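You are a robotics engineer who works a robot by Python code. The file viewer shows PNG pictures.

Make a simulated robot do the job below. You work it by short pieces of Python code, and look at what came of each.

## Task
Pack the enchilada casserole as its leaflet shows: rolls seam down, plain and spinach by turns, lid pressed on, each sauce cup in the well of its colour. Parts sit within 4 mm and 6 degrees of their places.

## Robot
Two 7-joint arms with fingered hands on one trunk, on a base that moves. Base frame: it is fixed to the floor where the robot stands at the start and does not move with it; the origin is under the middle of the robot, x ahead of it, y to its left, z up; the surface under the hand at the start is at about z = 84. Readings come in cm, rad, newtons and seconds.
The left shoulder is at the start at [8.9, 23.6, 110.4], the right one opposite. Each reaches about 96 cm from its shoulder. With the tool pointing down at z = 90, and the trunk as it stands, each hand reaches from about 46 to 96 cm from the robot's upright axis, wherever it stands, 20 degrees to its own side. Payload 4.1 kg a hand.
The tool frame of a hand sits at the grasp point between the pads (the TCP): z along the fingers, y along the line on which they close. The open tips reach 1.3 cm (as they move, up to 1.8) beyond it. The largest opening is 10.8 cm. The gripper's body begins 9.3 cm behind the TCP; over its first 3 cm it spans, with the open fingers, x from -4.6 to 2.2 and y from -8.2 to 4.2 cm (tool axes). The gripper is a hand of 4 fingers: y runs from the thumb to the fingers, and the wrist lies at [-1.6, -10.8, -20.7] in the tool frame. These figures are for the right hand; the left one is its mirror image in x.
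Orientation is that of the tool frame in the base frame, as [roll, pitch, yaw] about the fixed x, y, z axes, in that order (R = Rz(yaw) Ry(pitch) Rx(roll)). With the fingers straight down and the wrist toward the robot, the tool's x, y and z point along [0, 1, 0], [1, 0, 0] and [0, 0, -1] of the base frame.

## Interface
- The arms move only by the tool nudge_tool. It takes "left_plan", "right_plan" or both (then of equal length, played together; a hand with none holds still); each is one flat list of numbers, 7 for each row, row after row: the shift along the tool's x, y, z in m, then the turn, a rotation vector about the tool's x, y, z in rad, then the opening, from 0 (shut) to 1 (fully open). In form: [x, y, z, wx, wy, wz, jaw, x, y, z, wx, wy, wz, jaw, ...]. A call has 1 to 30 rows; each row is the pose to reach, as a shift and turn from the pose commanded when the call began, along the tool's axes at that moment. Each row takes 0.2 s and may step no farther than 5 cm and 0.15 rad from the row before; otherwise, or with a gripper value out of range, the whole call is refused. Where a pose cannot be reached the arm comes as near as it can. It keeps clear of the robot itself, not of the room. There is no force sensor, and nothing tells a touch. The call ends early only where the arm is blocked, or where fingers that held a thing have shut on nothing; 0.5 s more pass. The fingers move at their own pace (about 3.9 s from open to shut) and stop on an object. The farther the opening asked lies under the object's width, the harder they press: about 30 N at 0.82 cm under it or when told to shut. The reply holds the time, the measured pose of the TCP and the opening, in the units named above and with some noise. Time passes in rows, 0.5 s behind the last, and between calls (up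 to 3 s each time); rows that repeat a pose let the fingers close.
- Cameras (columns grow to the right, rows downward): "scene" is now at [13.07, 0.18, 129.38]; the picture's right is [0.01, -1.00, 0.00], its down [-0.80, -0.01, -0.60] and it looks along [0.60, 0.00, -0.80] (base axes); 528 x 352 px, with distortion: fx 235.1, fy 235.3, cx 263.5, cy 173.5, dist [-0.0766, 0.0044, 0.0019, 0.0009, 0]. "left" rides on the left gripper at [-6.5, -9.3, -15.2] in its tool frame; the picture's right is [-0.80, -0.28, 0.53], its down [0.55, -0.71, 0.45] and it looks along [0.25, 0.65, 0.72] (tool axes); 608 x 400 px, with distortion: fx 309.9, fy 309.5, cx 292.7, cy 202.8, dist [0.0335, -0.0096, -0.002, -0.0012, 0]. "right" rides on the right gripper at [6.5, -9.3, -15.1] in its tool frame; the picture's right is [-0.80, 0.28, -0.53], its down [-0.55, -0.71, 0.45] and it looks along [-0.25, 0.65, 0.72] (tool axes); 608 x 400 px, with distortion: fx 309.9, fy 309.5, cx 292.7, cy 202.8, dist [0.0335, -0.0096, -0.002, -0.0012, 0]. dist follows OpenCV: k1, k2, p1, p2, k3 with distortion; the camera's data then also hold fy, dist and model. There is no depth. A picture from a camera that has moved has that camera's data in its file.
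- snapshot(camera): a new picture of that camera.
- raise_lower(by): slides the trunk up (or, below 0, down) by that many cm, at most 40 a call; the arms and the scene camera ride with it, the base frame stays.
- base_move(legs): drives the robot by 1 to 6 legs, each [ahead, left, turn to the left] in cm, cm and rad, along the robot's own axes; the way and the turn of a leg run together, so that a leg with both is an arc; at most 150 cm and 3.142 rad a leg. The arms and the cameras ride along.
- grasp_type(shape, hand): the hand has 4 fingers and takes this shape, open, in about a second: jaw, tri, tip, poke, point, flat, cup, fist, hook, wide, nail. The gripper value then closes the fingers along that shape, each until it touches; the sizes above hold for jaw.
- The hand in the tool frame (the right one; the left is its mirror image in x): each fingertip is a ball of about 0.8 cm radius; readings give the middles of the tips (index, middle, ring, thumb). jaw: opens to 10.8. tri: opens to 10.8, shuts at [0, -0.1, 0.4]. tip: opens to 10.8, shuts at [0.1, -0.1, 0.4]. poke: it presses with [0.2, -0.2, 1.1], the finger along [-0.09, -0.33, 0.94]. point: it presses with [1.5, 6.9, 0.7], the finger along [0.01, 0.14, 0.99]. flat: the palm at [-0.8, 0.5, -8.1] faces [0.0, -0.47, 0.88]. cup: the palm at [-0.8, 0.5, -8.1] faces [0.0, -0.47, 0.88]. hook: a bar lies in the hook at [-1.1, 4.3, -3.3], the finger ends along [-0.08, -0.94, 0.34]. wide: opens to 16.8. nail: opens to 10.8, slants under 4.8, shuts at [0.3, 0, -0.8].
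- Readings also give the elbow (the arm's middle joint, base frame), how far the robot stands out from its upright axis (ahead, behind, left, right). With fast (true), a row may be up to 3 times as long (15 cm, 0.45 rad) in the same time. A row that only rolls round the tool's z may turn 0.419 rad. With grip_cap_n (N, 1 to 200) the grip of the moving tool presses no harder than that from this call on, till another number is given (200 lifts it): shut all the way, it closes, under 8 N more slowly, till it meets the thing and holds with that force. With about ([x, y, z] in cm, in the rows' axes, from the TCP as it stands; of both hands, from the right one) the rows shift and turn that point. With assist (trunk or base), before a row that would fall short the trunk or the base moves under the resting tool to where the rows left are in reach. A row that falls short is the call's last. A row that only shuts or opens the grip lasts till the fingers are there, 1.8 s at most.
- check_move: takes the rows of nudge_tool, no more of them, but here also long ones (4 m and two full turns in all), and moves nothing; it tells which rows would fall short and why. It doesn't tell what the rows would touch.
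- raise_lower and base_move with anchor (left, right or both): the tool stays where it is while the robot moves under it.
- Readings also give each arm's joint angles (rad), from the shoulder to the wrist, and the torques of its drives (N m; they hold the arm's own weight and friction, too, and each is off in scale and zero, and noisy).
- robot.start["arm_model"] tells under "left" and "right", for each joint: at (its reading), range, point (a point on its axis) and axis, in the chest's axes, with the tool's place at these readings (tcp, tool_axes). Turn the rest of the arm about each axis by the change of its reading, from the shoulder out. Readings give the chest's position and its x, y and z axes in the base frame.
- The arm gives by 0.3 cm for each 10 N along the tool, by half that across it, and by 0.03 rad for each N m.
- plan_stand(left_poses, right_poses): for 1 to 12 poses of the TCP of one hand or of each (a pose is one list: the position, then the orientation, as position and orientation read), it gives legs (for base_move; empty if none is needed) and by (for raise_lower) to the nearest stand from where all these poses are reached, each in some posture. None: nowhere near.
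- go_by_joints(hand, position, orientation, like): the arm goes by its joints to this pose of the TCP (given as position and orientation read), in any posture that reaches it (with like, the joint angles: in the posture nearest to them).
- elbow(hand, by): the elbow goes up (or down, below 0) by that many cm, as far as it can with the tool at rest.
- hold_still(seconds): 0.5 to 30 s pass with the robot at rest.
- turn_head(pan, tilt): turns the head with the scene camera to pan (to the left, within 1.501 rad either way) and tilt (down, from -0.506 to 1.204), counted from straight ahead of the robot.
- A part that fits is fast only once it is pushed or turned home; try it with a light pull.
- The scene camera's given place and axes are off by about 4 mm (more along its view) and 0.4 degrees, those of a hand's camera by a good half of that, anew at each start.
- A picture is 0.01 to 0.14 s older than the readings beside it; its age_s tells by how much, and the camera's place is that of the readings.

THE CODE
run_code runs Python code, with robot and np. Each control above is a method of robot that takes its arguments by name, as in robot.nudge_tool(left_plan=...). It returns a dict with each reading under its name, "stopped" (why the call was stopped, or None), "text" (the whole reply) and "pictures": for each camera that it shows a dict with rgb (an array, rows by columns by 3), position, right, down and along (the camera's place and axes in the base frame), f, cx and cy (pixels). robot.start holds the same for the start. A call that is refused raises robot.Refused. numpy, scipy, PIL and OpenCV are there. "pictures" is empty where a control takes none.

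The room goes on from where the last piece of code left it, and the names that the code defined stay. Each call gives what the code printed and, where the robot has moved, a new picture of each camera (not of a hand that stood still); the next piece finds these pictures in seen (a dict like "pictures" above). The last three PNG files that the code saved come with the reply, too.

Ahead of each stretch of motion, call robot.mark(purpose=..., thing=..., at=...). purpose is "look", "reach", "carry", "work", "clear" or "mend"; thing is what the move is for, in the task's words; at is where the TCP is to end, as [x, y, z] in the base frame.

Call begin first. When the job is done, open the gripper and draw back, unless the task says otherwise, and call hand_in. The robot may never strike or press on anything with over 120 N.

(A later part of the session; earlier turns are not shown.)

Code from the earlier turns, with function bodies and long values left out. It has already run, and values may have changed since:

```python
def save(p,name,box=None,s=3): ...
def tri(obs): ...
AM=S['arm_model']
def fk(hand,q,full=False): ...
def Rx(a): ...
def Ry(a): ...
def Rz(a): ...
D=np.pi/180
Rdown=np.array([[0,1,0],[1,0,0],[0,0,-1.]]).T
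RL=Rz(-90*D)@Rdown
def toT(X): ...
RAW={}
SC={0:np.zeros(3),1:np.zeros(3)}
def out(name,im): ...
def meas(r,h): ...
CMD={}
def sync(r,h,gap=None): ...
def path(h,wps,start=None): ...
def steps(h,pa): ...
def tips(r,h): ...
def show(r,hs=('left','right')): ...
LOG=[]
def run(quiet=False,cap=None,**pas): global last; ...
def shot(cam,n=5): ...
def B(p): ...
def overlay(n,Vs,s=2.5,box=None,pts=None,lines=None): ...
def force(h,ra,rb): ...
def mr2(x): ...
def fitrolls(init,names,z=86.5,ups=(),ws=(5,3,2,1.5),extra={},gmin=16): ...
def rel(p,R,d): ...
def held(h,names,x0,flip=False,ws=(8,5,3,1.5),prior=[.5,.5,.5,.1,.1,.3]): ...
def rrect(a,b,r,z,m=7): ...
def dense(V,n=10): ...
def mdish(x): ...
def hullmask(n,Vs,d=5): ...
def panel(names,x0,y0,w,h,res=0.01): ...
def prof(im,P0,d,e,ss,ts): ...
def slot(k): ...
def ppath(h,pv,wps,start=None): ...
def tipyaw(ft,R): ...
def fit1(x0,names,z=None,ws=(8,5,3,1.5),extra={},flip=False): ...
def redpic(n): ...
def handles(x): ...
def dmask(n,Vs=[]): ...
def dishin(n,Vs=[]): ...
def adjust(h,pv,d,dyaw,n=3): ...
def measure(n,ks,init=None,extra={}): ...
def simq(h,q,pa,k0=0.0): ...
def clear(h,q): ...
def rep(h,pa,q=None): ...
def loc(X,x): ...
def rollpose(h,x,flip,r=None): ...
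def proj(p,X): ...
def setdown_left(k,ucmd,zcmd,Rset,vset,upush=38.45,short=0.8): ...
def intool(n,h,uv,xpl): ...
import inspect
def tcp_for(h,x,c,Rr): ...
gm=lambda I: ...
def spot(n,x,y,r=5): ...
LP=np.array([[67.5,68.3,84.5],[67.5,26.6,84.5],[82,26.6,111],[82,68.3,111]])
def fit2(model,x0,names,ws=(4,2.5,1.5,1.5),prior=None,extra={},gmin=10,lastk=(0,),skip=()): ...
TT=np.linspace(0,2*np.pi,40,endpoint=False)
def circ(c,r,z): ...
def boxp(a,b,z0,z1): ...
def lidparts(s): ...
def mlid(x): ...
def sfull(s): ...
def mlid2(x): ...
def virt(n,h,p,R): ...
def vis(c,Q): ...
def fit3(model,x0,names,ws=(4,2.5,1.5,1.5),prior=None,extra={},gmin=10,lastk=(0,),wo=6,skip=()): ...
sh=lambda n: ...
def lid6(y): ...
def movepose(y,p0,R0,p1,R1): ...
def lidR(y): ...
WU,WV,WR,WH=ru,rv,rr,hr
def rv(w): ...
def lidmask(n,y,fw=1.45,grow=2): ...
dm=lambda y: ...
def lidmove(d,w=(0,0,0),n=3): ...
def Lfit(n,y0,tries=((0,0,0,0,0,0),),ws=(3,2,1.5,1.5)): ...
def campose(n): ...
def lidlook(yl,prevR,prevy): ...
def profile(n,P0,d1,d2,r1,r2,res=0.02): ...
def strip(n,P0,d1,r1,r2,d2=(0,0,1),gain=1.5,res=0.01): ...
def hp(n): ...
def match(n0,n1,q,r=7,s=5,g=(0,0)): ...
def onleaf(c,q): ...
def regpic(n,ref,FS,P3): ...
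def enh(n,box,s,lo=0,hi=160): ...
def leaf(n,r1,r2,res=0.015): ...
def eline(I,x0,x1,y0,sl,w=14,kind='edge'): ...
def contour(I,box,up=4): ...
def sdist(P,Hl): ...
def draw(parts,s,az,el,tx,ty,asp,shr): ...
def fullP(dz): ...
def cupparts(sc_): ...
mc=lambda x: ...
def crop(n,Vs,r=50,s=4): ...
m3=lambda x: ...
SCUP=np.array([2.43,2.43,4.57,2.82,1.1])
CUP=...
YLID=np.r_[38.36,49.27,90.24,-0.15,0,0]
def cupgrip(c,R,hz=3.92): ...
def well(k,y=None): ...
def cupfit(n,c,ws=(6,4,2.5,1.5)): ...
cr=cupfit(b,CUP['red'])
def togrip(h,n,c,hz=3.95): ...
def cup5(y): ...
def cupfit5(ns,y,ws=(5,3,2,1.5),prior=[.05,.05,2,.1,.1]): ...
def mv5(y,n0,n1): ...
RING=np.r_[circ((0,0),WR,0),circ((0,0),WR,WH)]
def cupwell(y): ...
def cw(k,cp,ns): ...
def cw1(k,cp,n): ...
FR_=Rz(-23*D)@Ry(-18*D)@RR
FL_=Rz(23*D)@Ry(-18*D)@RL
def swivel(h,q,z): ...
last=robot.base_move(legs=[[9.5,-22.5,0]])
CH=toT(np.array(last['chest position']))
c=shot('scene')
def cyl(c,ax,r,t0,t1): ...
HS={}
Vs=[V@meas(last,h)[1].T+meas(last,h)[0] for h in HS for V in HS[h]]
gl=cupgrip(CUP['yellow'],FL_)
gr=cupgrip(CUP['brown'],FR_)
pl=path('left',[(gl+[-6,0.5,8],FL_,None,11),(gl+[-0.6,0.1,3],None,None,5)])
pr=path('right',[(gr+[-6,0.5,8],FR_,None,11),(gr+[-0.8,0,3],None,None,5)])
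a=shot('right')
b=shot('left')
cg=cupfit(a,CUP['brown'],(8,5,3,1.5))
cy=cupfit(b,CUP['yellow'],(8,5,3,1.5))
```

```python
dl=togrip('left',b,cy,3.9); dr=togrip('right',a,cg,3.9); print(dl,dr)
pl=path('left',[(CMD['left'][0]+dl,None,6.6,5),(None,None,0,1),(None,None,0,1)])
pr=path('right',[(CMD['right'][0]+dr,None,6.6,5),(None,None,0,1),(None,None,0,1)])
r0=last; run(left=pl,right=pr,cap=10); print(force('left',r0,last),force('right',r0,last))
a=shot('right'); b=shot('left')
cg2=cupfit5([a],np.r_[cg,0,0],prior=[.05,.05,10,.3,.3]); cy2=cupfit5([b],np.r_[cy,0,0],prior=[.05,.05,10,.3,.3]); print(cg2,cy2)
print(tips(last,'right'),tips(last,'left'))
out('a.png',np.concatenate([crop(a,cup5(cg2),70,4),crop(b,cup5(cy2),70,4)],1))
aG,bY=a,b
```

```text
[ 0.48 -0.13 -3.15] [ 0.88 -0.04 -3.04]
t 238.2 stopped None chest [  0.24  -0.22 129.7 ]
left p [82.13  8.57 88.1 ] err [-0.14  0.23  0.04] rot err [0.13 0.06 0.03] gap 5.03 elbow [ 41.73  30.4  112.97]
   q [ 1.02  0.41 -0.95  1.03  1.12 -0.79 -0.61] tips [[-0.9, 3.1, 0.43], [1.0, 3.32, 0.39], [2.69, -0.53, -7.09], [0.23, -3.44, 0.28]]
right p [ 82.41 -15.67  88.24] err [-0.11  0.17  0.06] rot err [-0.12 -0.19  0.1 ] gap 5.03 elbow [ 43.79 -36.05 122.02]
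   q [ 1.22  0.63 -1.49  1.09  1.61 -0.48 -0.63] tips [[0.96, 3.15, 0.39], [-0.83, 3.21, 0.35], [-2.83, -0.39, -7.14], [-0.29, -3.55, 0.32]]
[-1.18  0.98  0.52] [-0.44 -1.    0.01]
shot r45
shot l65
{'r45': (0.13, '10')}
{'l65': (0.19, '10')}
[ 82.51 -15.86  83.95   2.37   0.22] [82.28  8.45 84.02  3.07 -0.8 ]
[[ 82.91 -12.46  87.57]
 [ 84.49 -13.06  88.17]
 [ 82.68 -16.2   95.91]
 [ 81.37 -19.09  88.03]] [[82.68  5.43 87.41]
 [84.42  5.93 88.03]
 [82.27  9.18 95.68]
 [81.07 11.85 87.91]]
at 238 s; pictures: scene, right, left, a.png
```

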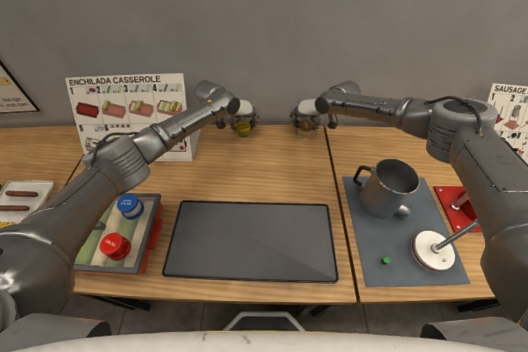

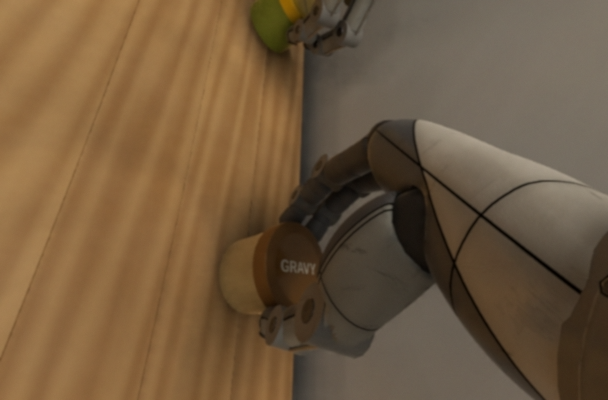

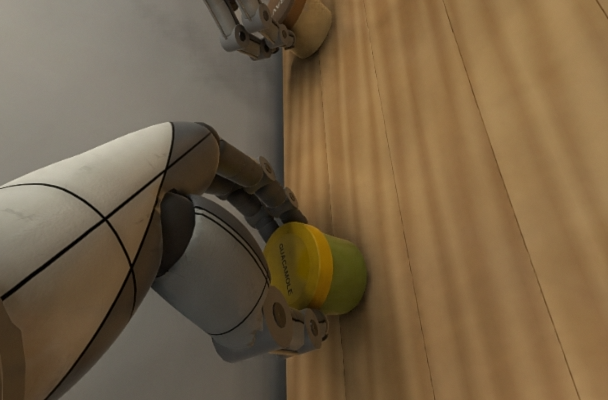

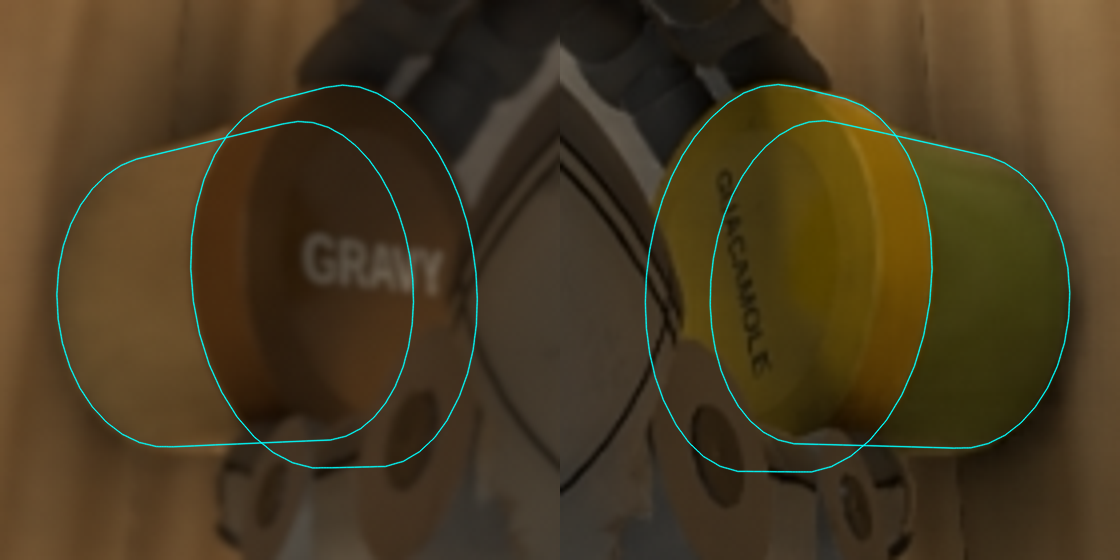

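```python
pL=CMD['left'][0]; pR=CMD['right'][0]
pl=path('left',[(pL+[-0.2,0,1.5],None,None,2),(pL+[-6,0.5,7],None,None,4),([57.6,16.6,101],None,None,10)])
pr=path('right',[(pR+[-0.2,0,1.5],None,None,2),(pR+[-7,1,7],None,None,4),([48,-5.4,102],Rz(16*D)@FR_,None,10)])
q1=rep('left',pl); q2=rep('right',pr); print(steps('left',pl),steps('right',pr),simq('right',last['right_joint angles'],pr)[:,5].max())
CH0=CH.copy(); dB=np.array([-11.6,46.4,0]); CH=CH0+dB
for h,k,pa,q in(('left','yellow',pl,q1),('right','brown',pr,q2)):
    s=[pa[-1][0]+dB,pa[-1][1],0]; rep(h,path(h,[(cupgrip(well(k),s[1]),None,None,10)],start=s),q)
CH=CH0
robot.mark(purpose='carry',thing='yellow and brown sauce cups to their wells',at=B(cupgrip(well('yellow'),FL_)))
run(left=pl,right=pr)
a=shot('right'); b=shot('left')
for n0,n1,y_ in((aG,a,cg2),(bY,b,cy2)):
    cp=mv5(y_,n0,n1); print(cp,cupfit5([n1],cp,prior=[.05,.05,10,.3,.3]))
```

```text
left q [ 0.66  0.98 -0.79  2.26  0.89 -1.12 -0.01] elbow [ 28.84  51.74 114.76] margin 0.25 err 0.000 clear 5.3
  right q [ 1.17  1.02 -1.48  2.45  0.68 -0.86  0.39] elbow [ 37.05 -49.34 126.68] margin 0.06 err 0.000 clear 8.2
(16, np.float64(2.7), 0.0) (16, np.float64(3.84), 0.04) -0.47589679984510075
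  left q [ 0.56  0.88 -0.87  2.23  0.69 -1.09  0.01] elbow [ 15.69  96.07 109.84] margin 0.25 err 0.000 clear 19.8
  right q [ 1.12  0.41 -1.55  2.14  0.44 -1.11  0.59] elbow [ 31.64  16.66 115.41] margin 0.07 err 0.000 clear 19.8
t 242.7 stopped None chest [ -0.    -0.14 129.5 ]
left p [ 57.56  16.75 101.  ] err [-0.04  0.15 -0.  ] rot err [-0.06  0.05  0.03] gap 4.97 elbow [ 28.77  52.06 114.76]
   q [ 0.67  0.99 -0.8   2.26  0.88 -1.11 -0.01] tips [[-0.96, 3.04, 0.37], [0.91, 3.18, 0.41], [2.69, -0.53, -7.09], [0.23, -3.44, 0.28]]
right p [ 47.87  -5.23 101.91] err [-0.13  0.17 -0.09] rot err [-0.08  0.08  0.01] gap 4.95 elbow [ 36.79 -48.8  125.81]
   q [ 1.17  1.02 -1.48  2.45  0.66 -0.86  0.39] tips [[0.96, 3.15, 0.39], [-0.98, 3.19, 0.38], [-2.83, -0.39, -7.14], [-0.29, -3.55, 0.32]]
shot r46
shot l66
{'r46': (0.16, '10')}
[48.13 -5.35 97.63  2.73 -0.4 ] [48.07 -5.38 97.66  3.61 -0.35]
{'l66': (0.11, '10')}
[57.66 16.52 96.83  3.16 -0.89] [57.67 16.54 96.88  2.6  -0.79]
at 243 s; pictures: scene, right, left
```

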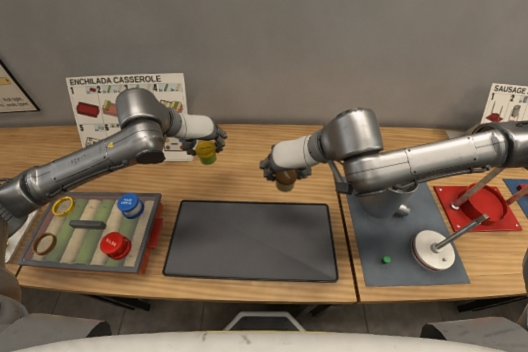

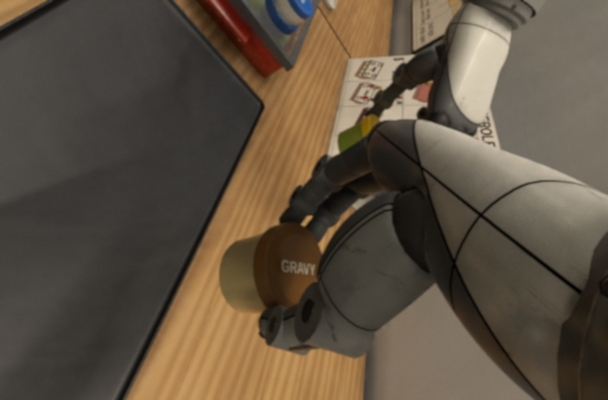

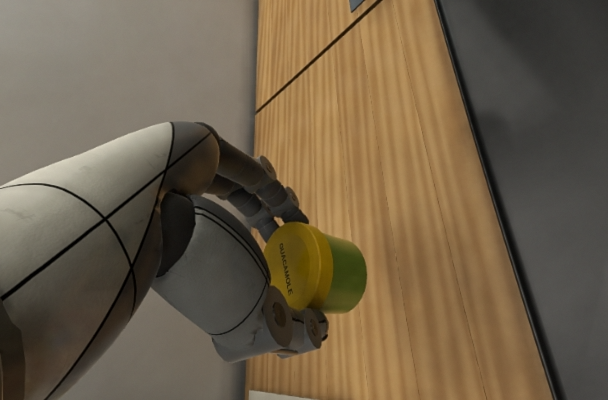

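```python
last=robot.base_move(legs=[[-11.4,46.4,0]]); LOG.append(last); show(last,['left','right']); print(last['robot x, y, heading'])
CH=toT(np.array(last['chest position']))
for h in('left','right'): sync(last,h,0)
STAND=3; SC[3]=np.zeros(3)
a=shot('right'); b=shot('left'); c=shot('scene')
# refine the cup's shape on pictures where cups stood free
for n,c0 in (('l64',cy),('r44',cg),('l56',cr)):
    print(n,fit2(mc,np.r_[c0,SCUP],[n],ws=(3,2,1.5),gmin=8,prior=[.05,.05,30,.5,.5,.5,.5,.5]),cupfit5([n],np.r_[c0,0,0],prior=[.05,.05,10,.3,.3]))
cpy=mv5(cy2,bY,b); cpg=mv5(cg2,aG,a)
out('a.png',overlay(a,lid6(YLID)+cup5(cpg)+cup5(cpy),2)); out('b.png',overlay(b,lid6(YLID)+cup5(cpy)+cup5(cpg),2))
```

```text
t 246.1 stopped None chest [-11.36  45.63 129.47]
left p [ 46.4   62.04 101.15] err [-11.2   45.44   0.15] rot err [-0.03 -0.   -0.6 ] gap 4.81 elbow [ 17.8   97.44 114.64]
   q [ 0.67  0.99 -0.8   2.26  0.88 -1.11 -0.01] tips [[-0.96, 3.04, 0.37], [0.91, 3.18, 0.41], [2.69, -0.53, -7.09], [0.23, -3.44, 0.28]]
right p [ 36.4   40.09 101.97] err [-11.6   45.49  -0.03] rot err [ 0.01 -0.17 -0.53] gap 4.77 elbow [ 25.07  -3.6  126.25]
   q [ 1.16  1.02 -1.48  2.45  0.65 -0.86  0.39] tips [[1.0, 3.05, 0.54], [-0.91, 3.16, 0.31], [-2.83, -0.39, -7.14], [-0.29, -3.55, 0.32]]
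[4.5, 46.8, -0.359]
shot r47
shot l67
shot sc27
{'l64': (0.14, '10')}
{'l64': (0.17, '10')}
l64 [82.57  8.49 83.98  2.5   2.59  4.58  2.85  1.02] [82.39  8.57 84.15  0.96  0.73]
{'r44': (0.08, '10')}
{'r44': (0.14, '10')}
r44 [ 82.71 -15.88  83.92   2.51   2.6    4.52   2.81   1.06] [ 82.64 -15.96  83.91   0.82  -0.93]
{'l56': (0.1, '10')}
{'l56': (0.16, '10')}
l56 [62.57 48.36 83.95  2.48  2.43  4.64  2.83  1.07] [62.47 48.4  84.04  1.14  0.58]
at 246 s; pictures: scene, right, left, a.png, b.png
```

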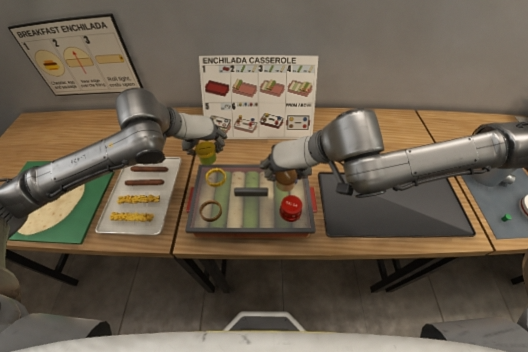

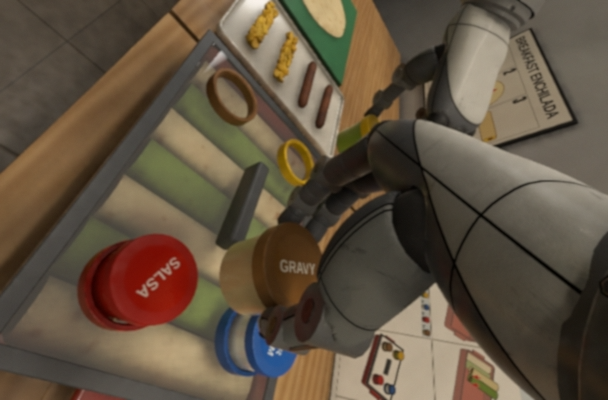

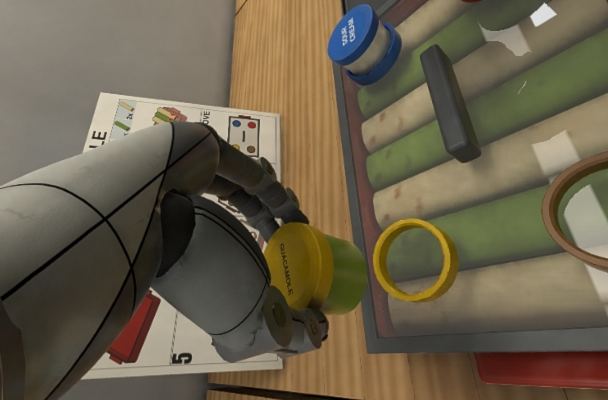

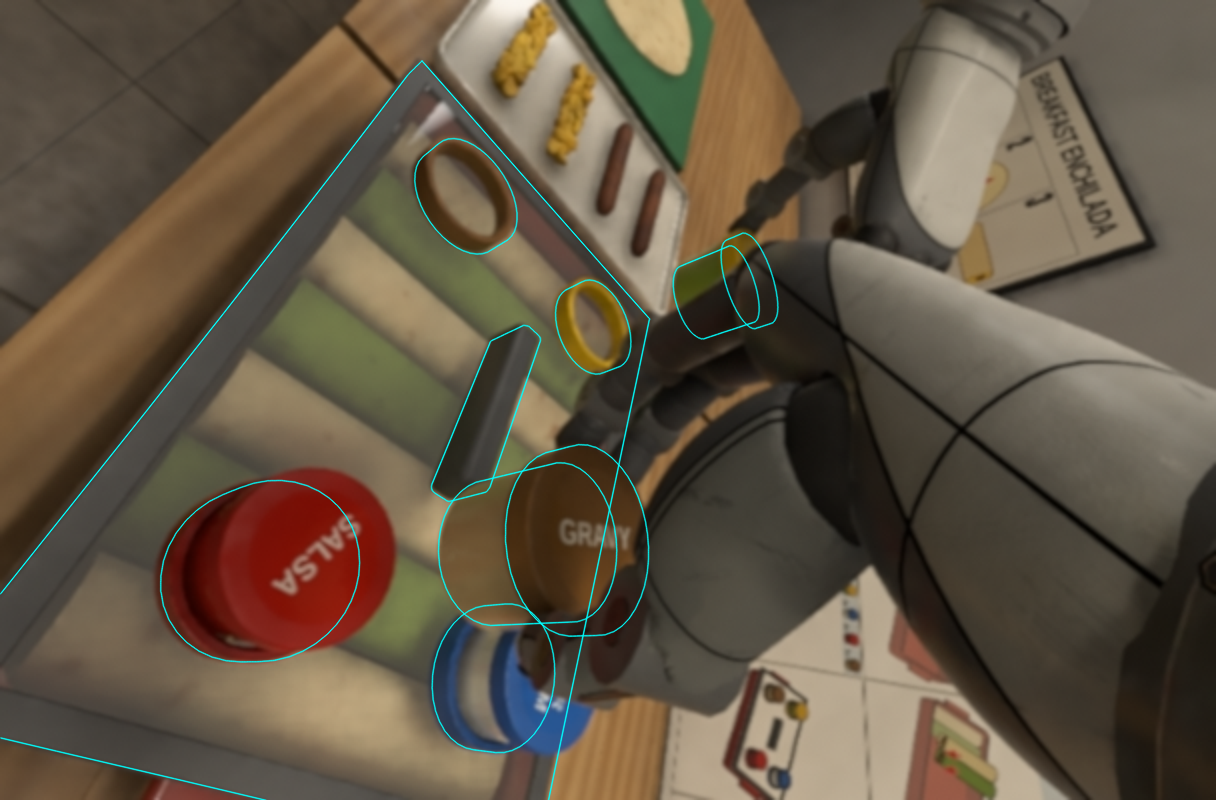

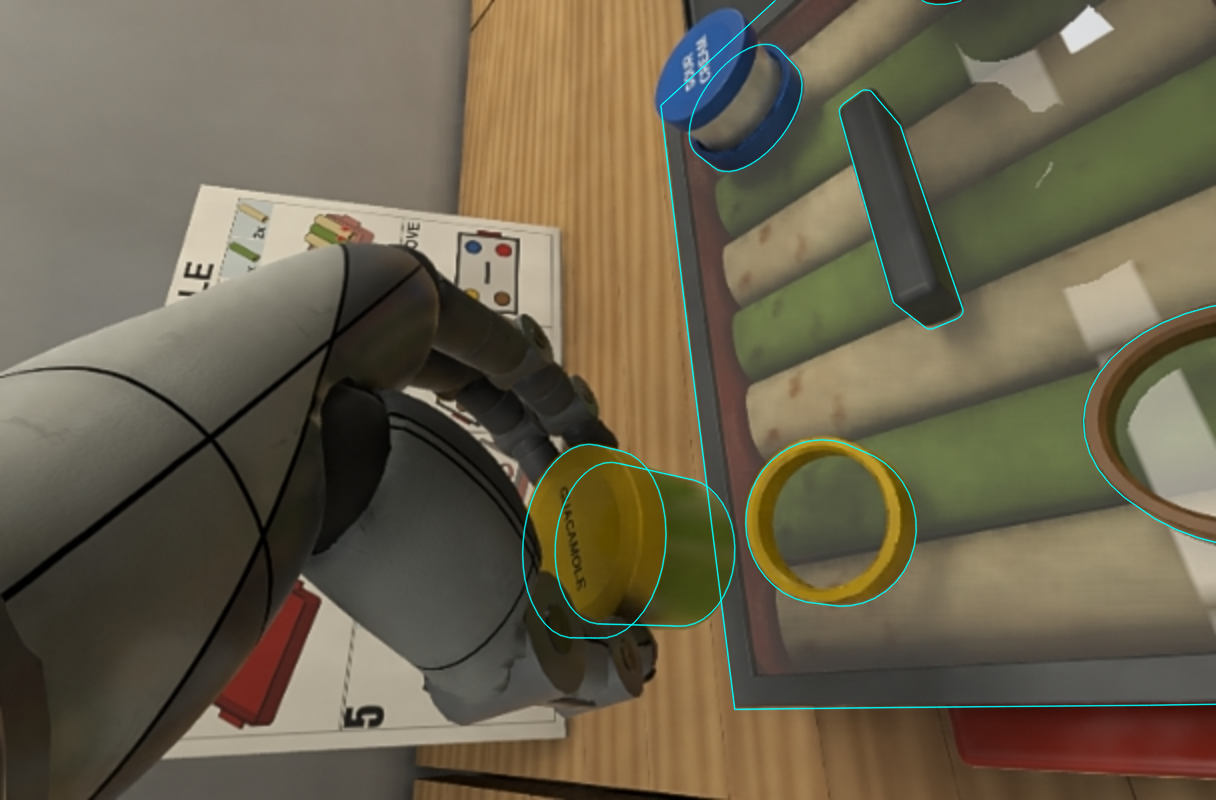

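```python
SCUP=np.array([2.5,2.52,4.58,2.83,1.04]); CP=cupparts(SCUP)
cy3=cupfit5([bY],cy2,prior=[.05,.05,20,.2,.2]); cg3=cupfit5([aG],cg2,prior=[.05,.05,20,.2,.2]); print(cy3,cg3)
cpy=cupfit5([b],mv5(cy3,bY,b),prior=[.05,.05,20,.2,.2]); cpg=cupfit5([a],mv5(cg3,aG,a),prior=[.05,.05,20,.2,.2]); print(cpy,cpg); aG2,bY2=a,b
wy=fit2(lambda y:[RING+y],well('yellow'),[b],gmin=8,prior=[.05,.05,20]); print(wy,well('yellow'))
pm,Rm=meas(last,'left'); PVY=Rm.T@(cpy[:3]-pm); p,R,g=CMD['left']
up=lambda y,k=0.8:(Ry(k*y[3]*D)@Rx(k*y[4]*D)).T
pl=ppath('left',PVY,[(p+R@PVY+wy+[0,0,WH+0.8]-cpy[:3],up(cpy)@R,None,6)])
robot.mark(purpose='carry',thing='yellow sauce cup to the yellow well',at=B(pl[-1][0]-[0,0,2.2]))
run(left=pl)
b=shot('left'); a=shot('right'); cp=mv5(cpy,bY2,b); print(cp); y=cw1('yellow',cp,b); out('b.png',crop(a,cupwell(y),60,6))
```

```text
{'l65': (0.15, '10')}
{'r45': (0.08, '10')}
[82.44  8.44 84.02  0.89 -0.83] [ 82.63 -15.83  83.96   0.59   0.41]
{'l67': (0.11, '10')}
{'r47': (0.14, '10')}
[46.54 61.87 96.97  0.88 -0.58] [36.83 39.83 97.82 -0.73 -0.55]
{'l67': (0.16, '0')}
[44.11 60.38 90.27] [44.17 60.44 90.24]
t 247.8 stopped None chest [-11.38  45.61 129.47]
left p [43.89 60.53 96.6 ] err [-0.03  0.01 -0.07] rot err [ 0.07 -0.    0.08] gap 4.81 elbow [ 15.94  96.85 111.35]
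   q [ 0.57  0.93 -0.86  2.28  0.7  -1.1   0.02] tips [[-0.96, 3.04, 0.37], [0.91, 3.18, 0.41], [2.69, -0.53, -7.09], [0.23, -3.44, 0.28]]
shot l68
shot r48
[44.   60.47 92.55  0.08 -0.12]
{'l68': (0.13, '102')}
[44.01 60.48 92.55 -0.01 -0.06 44.07 60.41 90.25] well-cup [ 0.06 -0.06 -2.31]
at 248 s; pictures: scene, left, a.png, b.png
```

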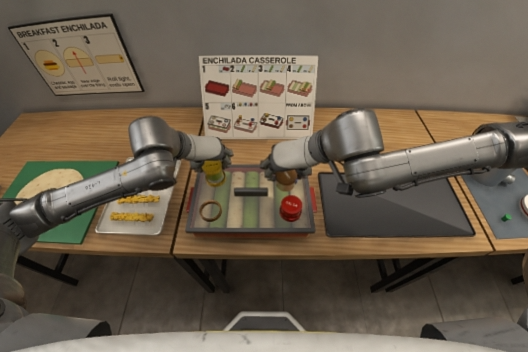

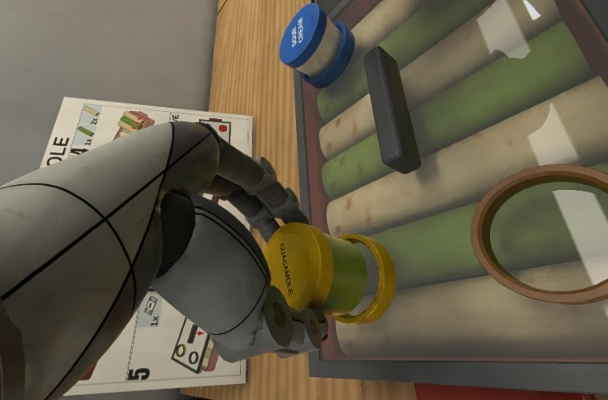

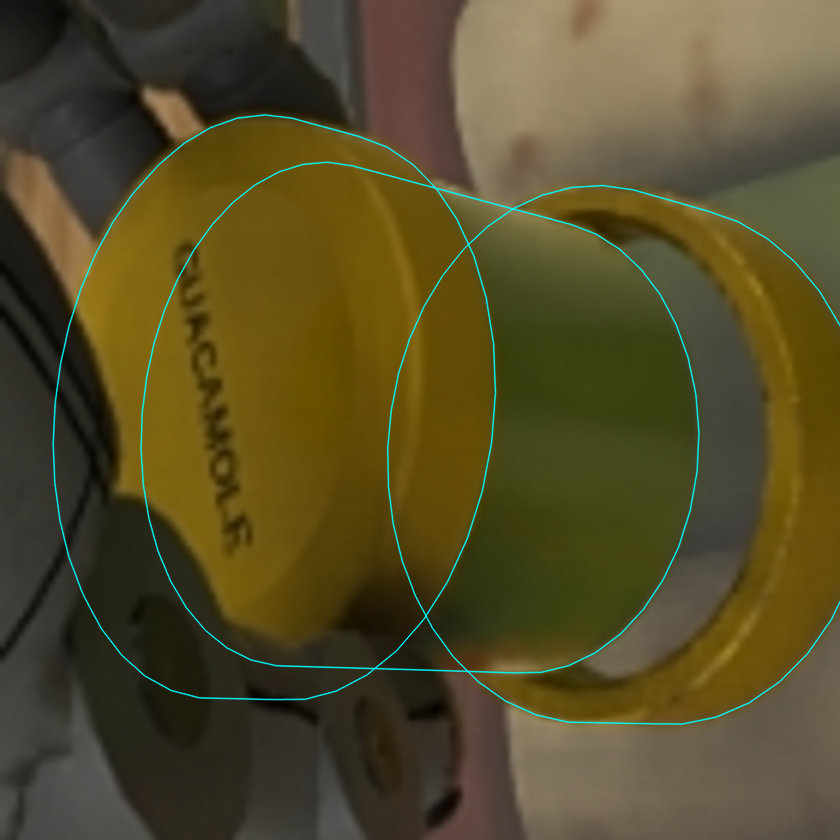

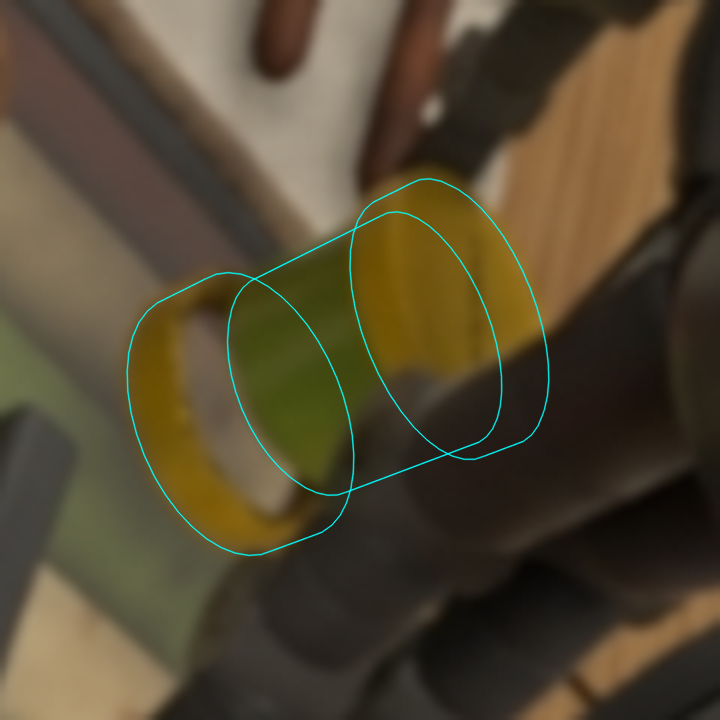

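```python
p=CMD['left'][0]; r0=last; d=np.array([0.05,-0.05,0])
run(left=path('left',[(p+d+[0,0,-0.6],None,None,2),(p+d+[0,0,-2.38],None,None,5)]))
print(force('left',r0,last))
b0=b; b=shot('left'); a=shot('right')
cp=mv5(y[:5],b0,b); print(cp); y=cw1('yellow',cp,b); out('b.png',crop(a,cupwell(y),60,6))
```

```text
t 249.7 stopped None chest [-11.38  45.61 129.47]
left p [43.77 60.37 94.36] err [-0.2  -0.1   0.07] rot err [ 0.07 -0.    0.08] gap 4.87 elbow [ 15.22  95.84 109.82]
   q [ 0.54  0.91 -0.88  2.24  0.66 -1.07  0.  ] tips [[-0.96, 3.04, 0.37], [0.91, 3.18, 0.41], [2.69, -0.53, -7.09], [0.23, -3.44, 0.28]]
[ 0.7  -0.05  0.12]
shot l69
shot r49
[44.19 60.39 90.17 -0.03 -0.01]
{'l69': (0.13, '102')}
[44.22 60.34 90.16 -0.37 -0.35 44.14 60.4  90.25] well-cup [-0.08  0.05  0.08]
at 250 s; pictures: scene, left, a.png, b.png
```

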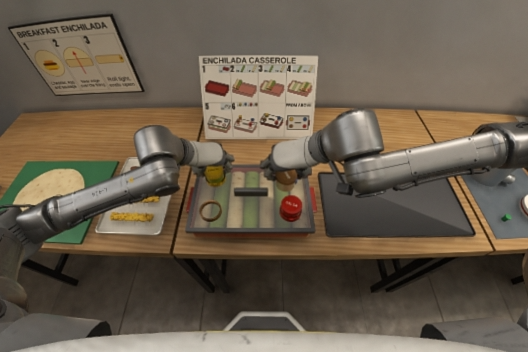

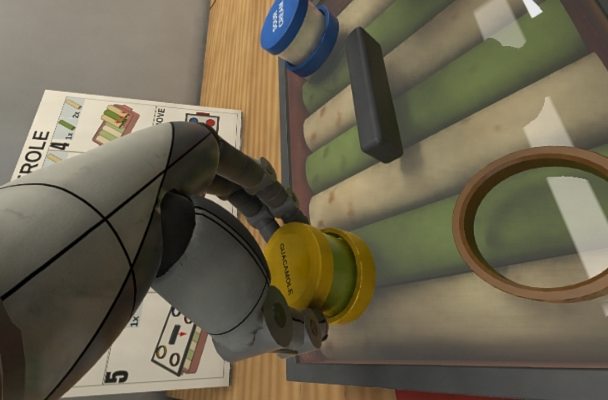

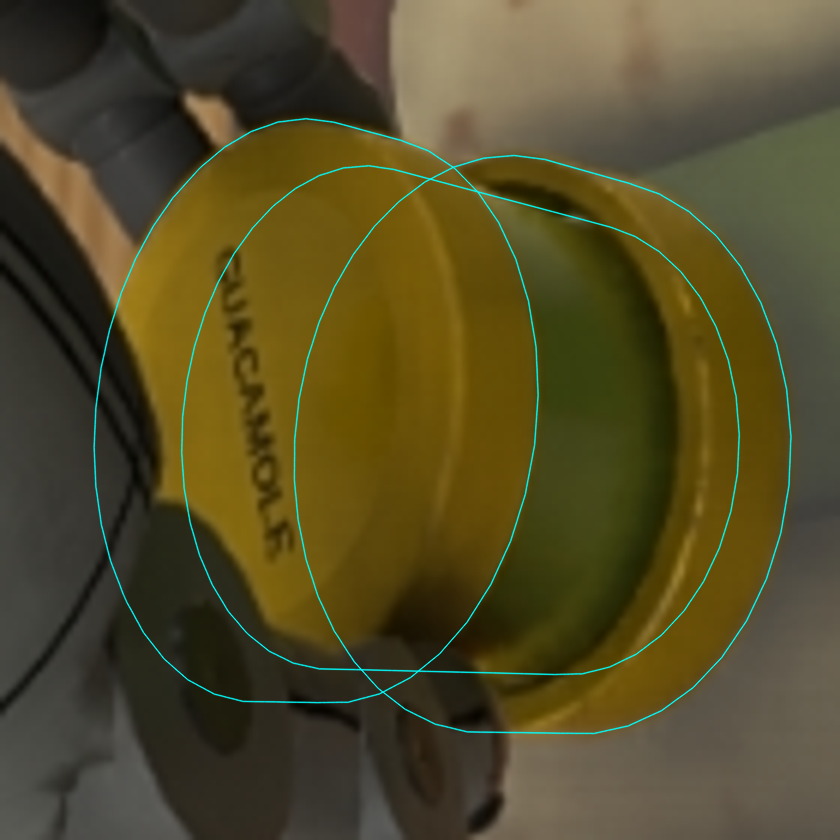

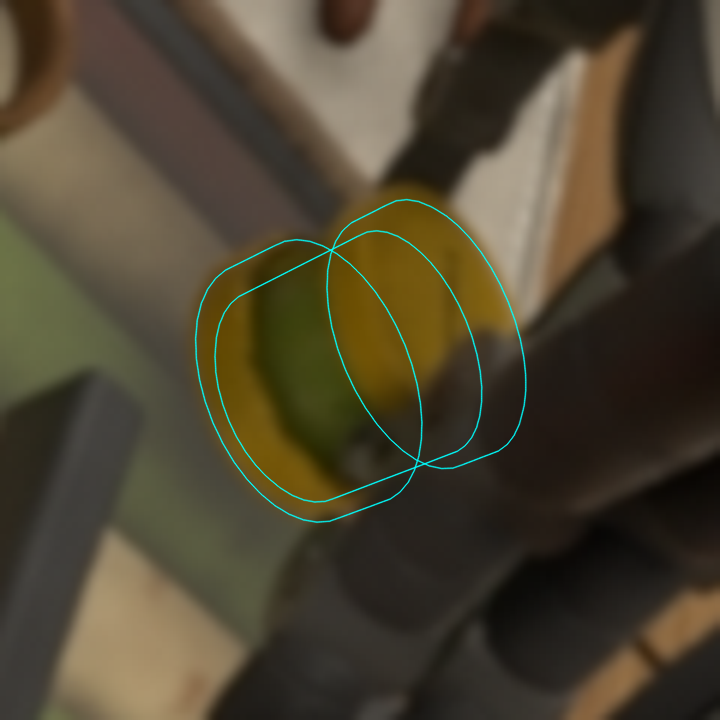

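```python
p=CMD['left'][0]
pl=path('left',[(p+[0,0,-0.15],None,None,1),(None,None,None,3),(p+[0,0,2.5],None,None,2),(p+[0,1,5],None,None,2),([47,79,106],Ry(-3*D)@RL,None,12)])
for w in pl[1:]: w[2]=7.0
pm,Rm=meas(RAW[aG2]['state'],'right'); PVG=Rm.T@(cpg[:3]-pm); p,R,g=CMD['right']; pv0=p+R@PVG; tg=pv0+well('brown')+[0,0,WH+0.8]-cpg[:3]
pr=ppath('right',PVG,[(None,None,None,9),(tg+[0.5,-3,2.5],up(cpg,0.6)@R,None,7),(tg,None,None,4)])
rep('left',pl); rep('right',pr); print(steps('left',pl),steps('right',pr),min(np.linalg.norm(a_[0]-b_[0]) for a_,b_ in zip(pl,pr)))
robot.mark(purpose='clear',thing='yellow sauce cup',at=B(pl[7][0]))
run(left=pl[:8],quiet=True)
robot.mark(purpose='carry',thing='brown sauce cup to the brown well',at=B(pr[-1][0]-[0,0,2.2]))
run(left=pl[8:],right=pr[8:])
a=shot('right'); b=shot('left'); cp=mv5(cpg,aG2,a); print(cp); y=cw1('brown',cp,a); out('b.png',crop(b,cupwell(y),60,6))
```

```text
left q [ 0.79  1.26 -0.61  1.81  1.95 -1.32 -0.96] elbow [ 15.29 102.52 125.07] margin 0.19 err 0.000 clear 19.4
  right q [ 1.19  0.4  -1.55  2.17  0.48 -1.13  0.65] elbow [ 32.91  17.1  117.54] margin 0.05 err 0.000 clear 21.9
(20, np.float64(2.08), 0.057) (20, np.float64(3.59), 0.002) 21.50427341070449
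t 255.7 stopped None chest [-11.43  45.86 129.52]
left p [ 47.12  79.02 106.02] err [0.12 0.02 0.02] rot err [-0.21 -0.04  0.16] gap 7.05 elbow [ 15.28 102.52 125.29]
   q [ 0.78  1.27 -0.61  1.81  1.95 -1.3  -0.97] tips [[-1.02, 4.3, 0.36], [0.86, 4.24, 0.42], [2.75, -0.84, -5.97], [0.52, -4.27, 0.37]]
right p [32.34 60.46 96.71] err [ 0.12 -0.25  0.09] rot err [-0.15 -0.29 -0.12] gap 4.91 elbow [ 32.29  17.09 116.26]
   q [ 1.16  0.39 -1.53  2.16  0.46 -1.14  0.62] tips [[1.04, 3.04, 0.45], [-0.91, 3.03, 0.44], [-2.83, -0.39, -7.14], [-0.29, -3.55, 0.32]]
shot r50
shot l70
[32.73 60.56 92.37 -0.44 -0.28]
{'r50': (0.13, '102')}
[32.62 60.6  92.38  1.3   0.42 32.46 60.55 90.23] well-cup [-0.16 -0.05 -2.15]
at 256 s; pictures: scene, right, left, a.png, b.png
```

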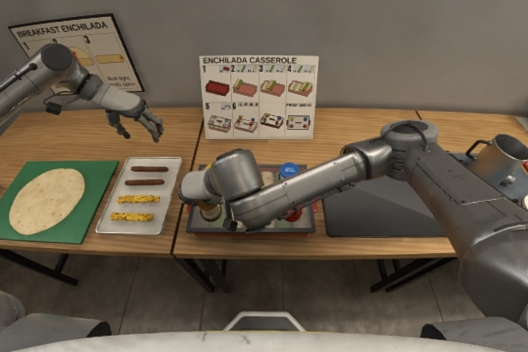

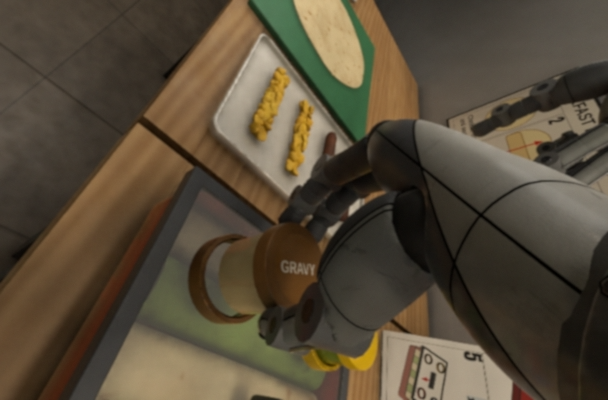

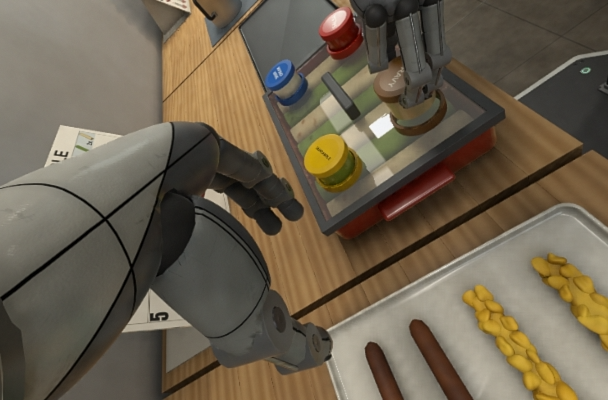

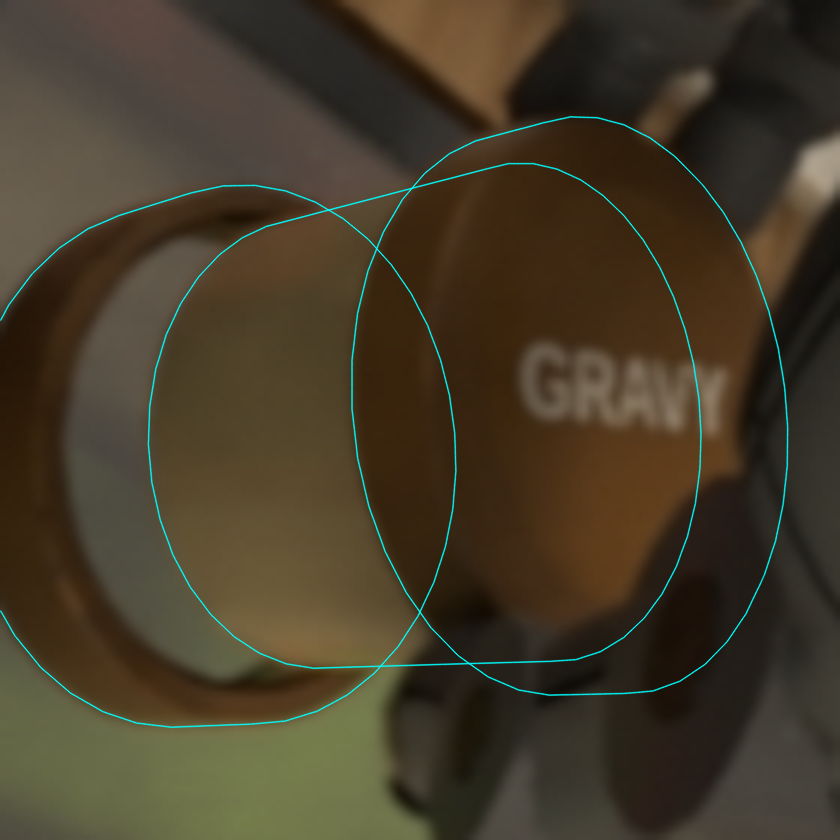

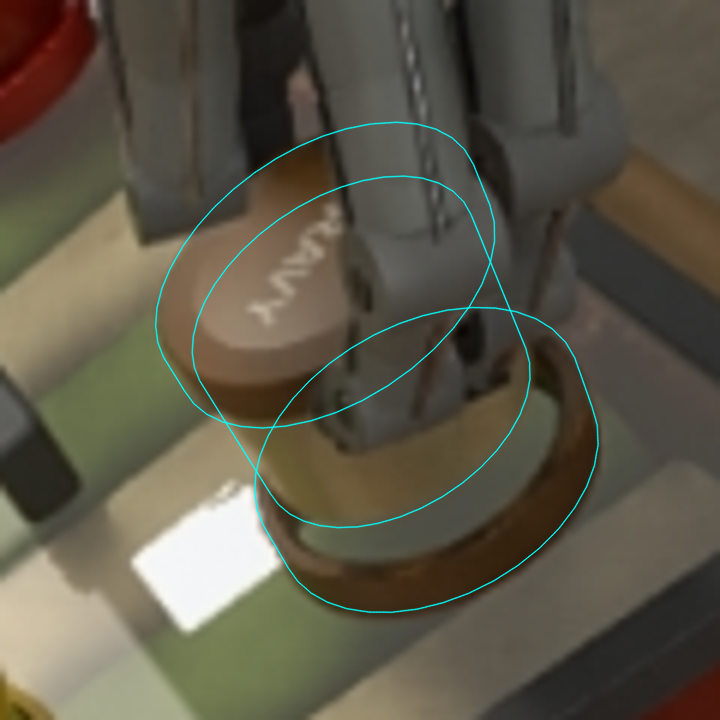

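```python
p=CMD['right'][0]; r0=last; d=np.array([-0.13,-0.05,0])
run(right=path('right',[(p+d+[0,0,-0.5],None,None,2),(p+d+[0,0,-2.25],None,None,5)]))
print(force('right',r0,last))
a0=a; a=shot('right'); b=shot('left')
cp=mv5(y[:5],a0,a); print(cp); y=cw1('brown',cp,a); out('b.png',crop(b,cupwell(y),60,6))
```

```text
t 257.6 stopped None chest [-11.45  45.85 129.52]
right p [32.27 60.53 94.37] err [ 0.18 -0.13  0.  ] rot err [-0.15 -0.29 -0.12] gap 4.91 elbow [ 31.25  16.72 114.81]
   q [ 1.12  0.38 -1.56  2.12  0.41 -1.11  0.61] tips [[1.04, 3.04, 0.45], [-0.91, 3.03, 0.44], [-2.83, -0.39, -7.14], [-0.29, -3.55, 0.32]]
[ 1.72  3.1  -0.69]
shot r51
shot l71
[32.54 60.49 90.16  1.24  0.31]
{'r51': (0.09, '102')}
[32.5  60.5  90.16  1.39  0.39 32.55 60.46 90.25] well-cup [ 0.05 -0.04  0.09]
at 258 s; pictures: scene, right, a.png, b.png
```

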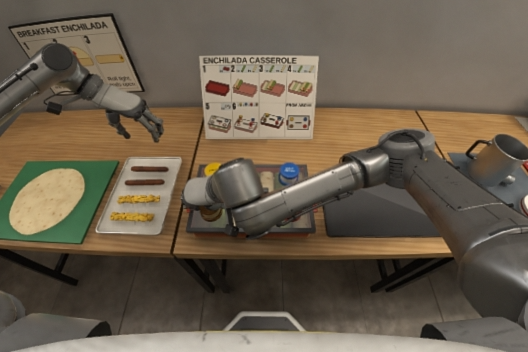

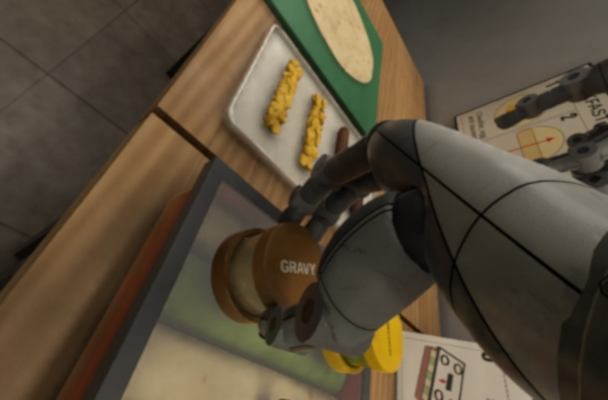

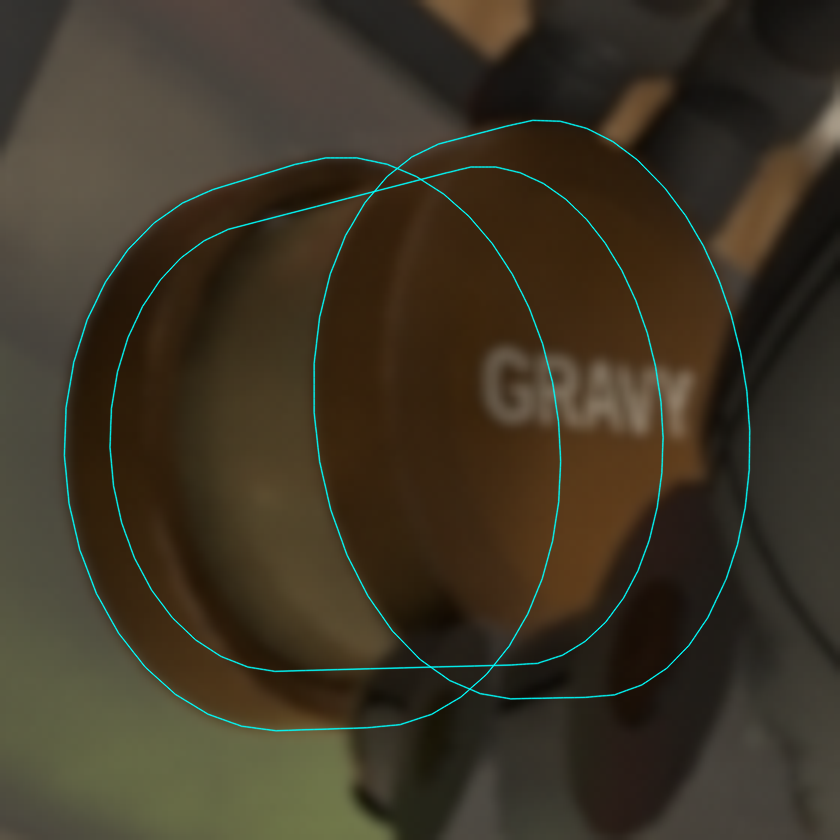

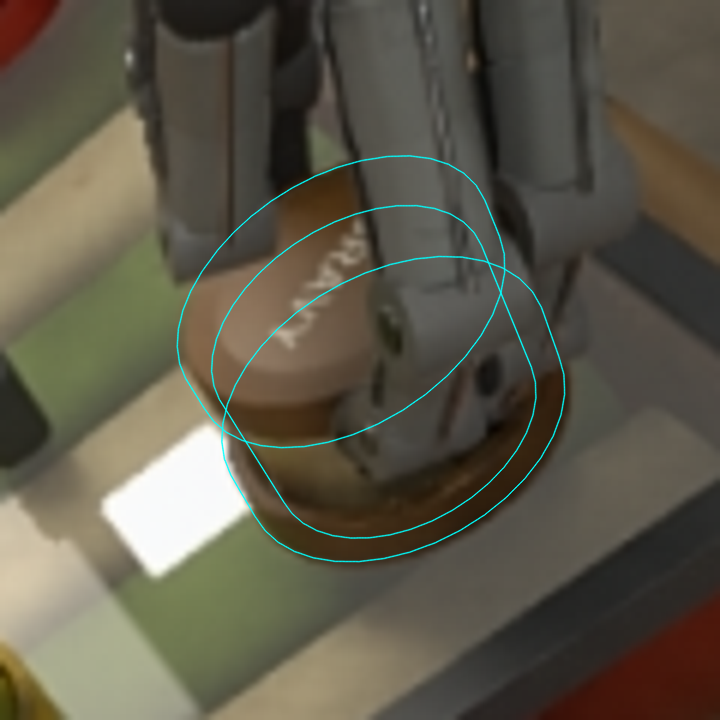

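```python
p=CMD['right'][0]
pr=path('right',[(p+[0,0,-0.12],None,None,1),(None,None,None,3),(p+[0,0,2.5],None,None,2),(p+[0.5,-1.5,6],None,None,2),([45,20,107],Rz(75*D)@Rdown,None,15)])
for w in pr[1:]: w[2]=7.0
rep('right',pr); print(steps('right',pr)); assert steps('right',pr)[1]<5
robot.mark(purpose='clear',thing='brown sauce cup',at=B(pr[-1][0]))
run(right=pr)
a=shot('right'); b=shot('left'); c=shot('scene')
for k in('yellow','blue','red','brown'): print(k); y=cw(k,np.r_[well(k),0,0],[a,b])
save(RAW[a],'a.png',(0,0,330,260),3.5); save(RAW[b],'b.png',(240,0,540,250),3.5); save(RAW[c],'c.png',(170,40,340,250),5)
```

```text
right q [ 1.25  1.41 -1.28  2.06  1.95 -0.82 -0.54] elbow [ 16.31 -10.97 135.62] margin 0.12 err 0.000 clear 19.5
(23, np.float64(3.7), 0.032)
t 263.7 stopped None chest [-11.36  45.66 129.61]
right p [ 44.96  19.95 106.98] err [-0.04 -0.05 -0.02] rot err [ 0.02 -0.06  0.07] gap 7.01 elbow [ 16.24 -10.99 135.69]
   q [ 1.27  1.4  -1.31  2.06  1.94 -0.8  -0.55] tips [[0.99, 4.16, 0.5], [-0.89, 4.27, 0.4], [-2.68, -0.84, -6.05], [-0.56, -4.31, 0.3]]
shot r52
shot l72
shot sc28
yellow
{'r52': (0.21, [0.04, -0.02, -0.02]), 'l72': (0.1, [-0.04, 0.02, 0.02])}
[44.03 60.5  90.25  0.52 -0.29 44.12 60.51 90.23] well-cup [ 0.09  0.01 -0.02]
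blue
{'r52': (0.1, [0.06, 0.03, -0.04]), 'l72': (0.08, [-0.06, -0.03, 0.02])}
[44.07 38.14 90.21  0.36  0.06 44.05 38.14 90.16] well-cup [-0.01  0.01 -0.05]
red
{'r52': (0.15, [0.03, -0.02, 0.02]), 'l72': (0.13, [-0.03, 0.02, -0.02])}
[32.39 38.24 90.23  0.48  0.37 32.47 38.19 90.21] well-cup [ 0.08 -0.05 -0.01]
brown
{'r52': (0.09, [0.02, 0.01, -0.03]), 'l72': (0.1, [-0.02, -0.01, 0.03])}
[32.5  60.59 90.27  0.28  0.35 32.55 60.6  90.21] well-cup [ 0.05  0.01 -0.06]
at 264 s; pictures: scene, right, a.png, b.png, c.png
```

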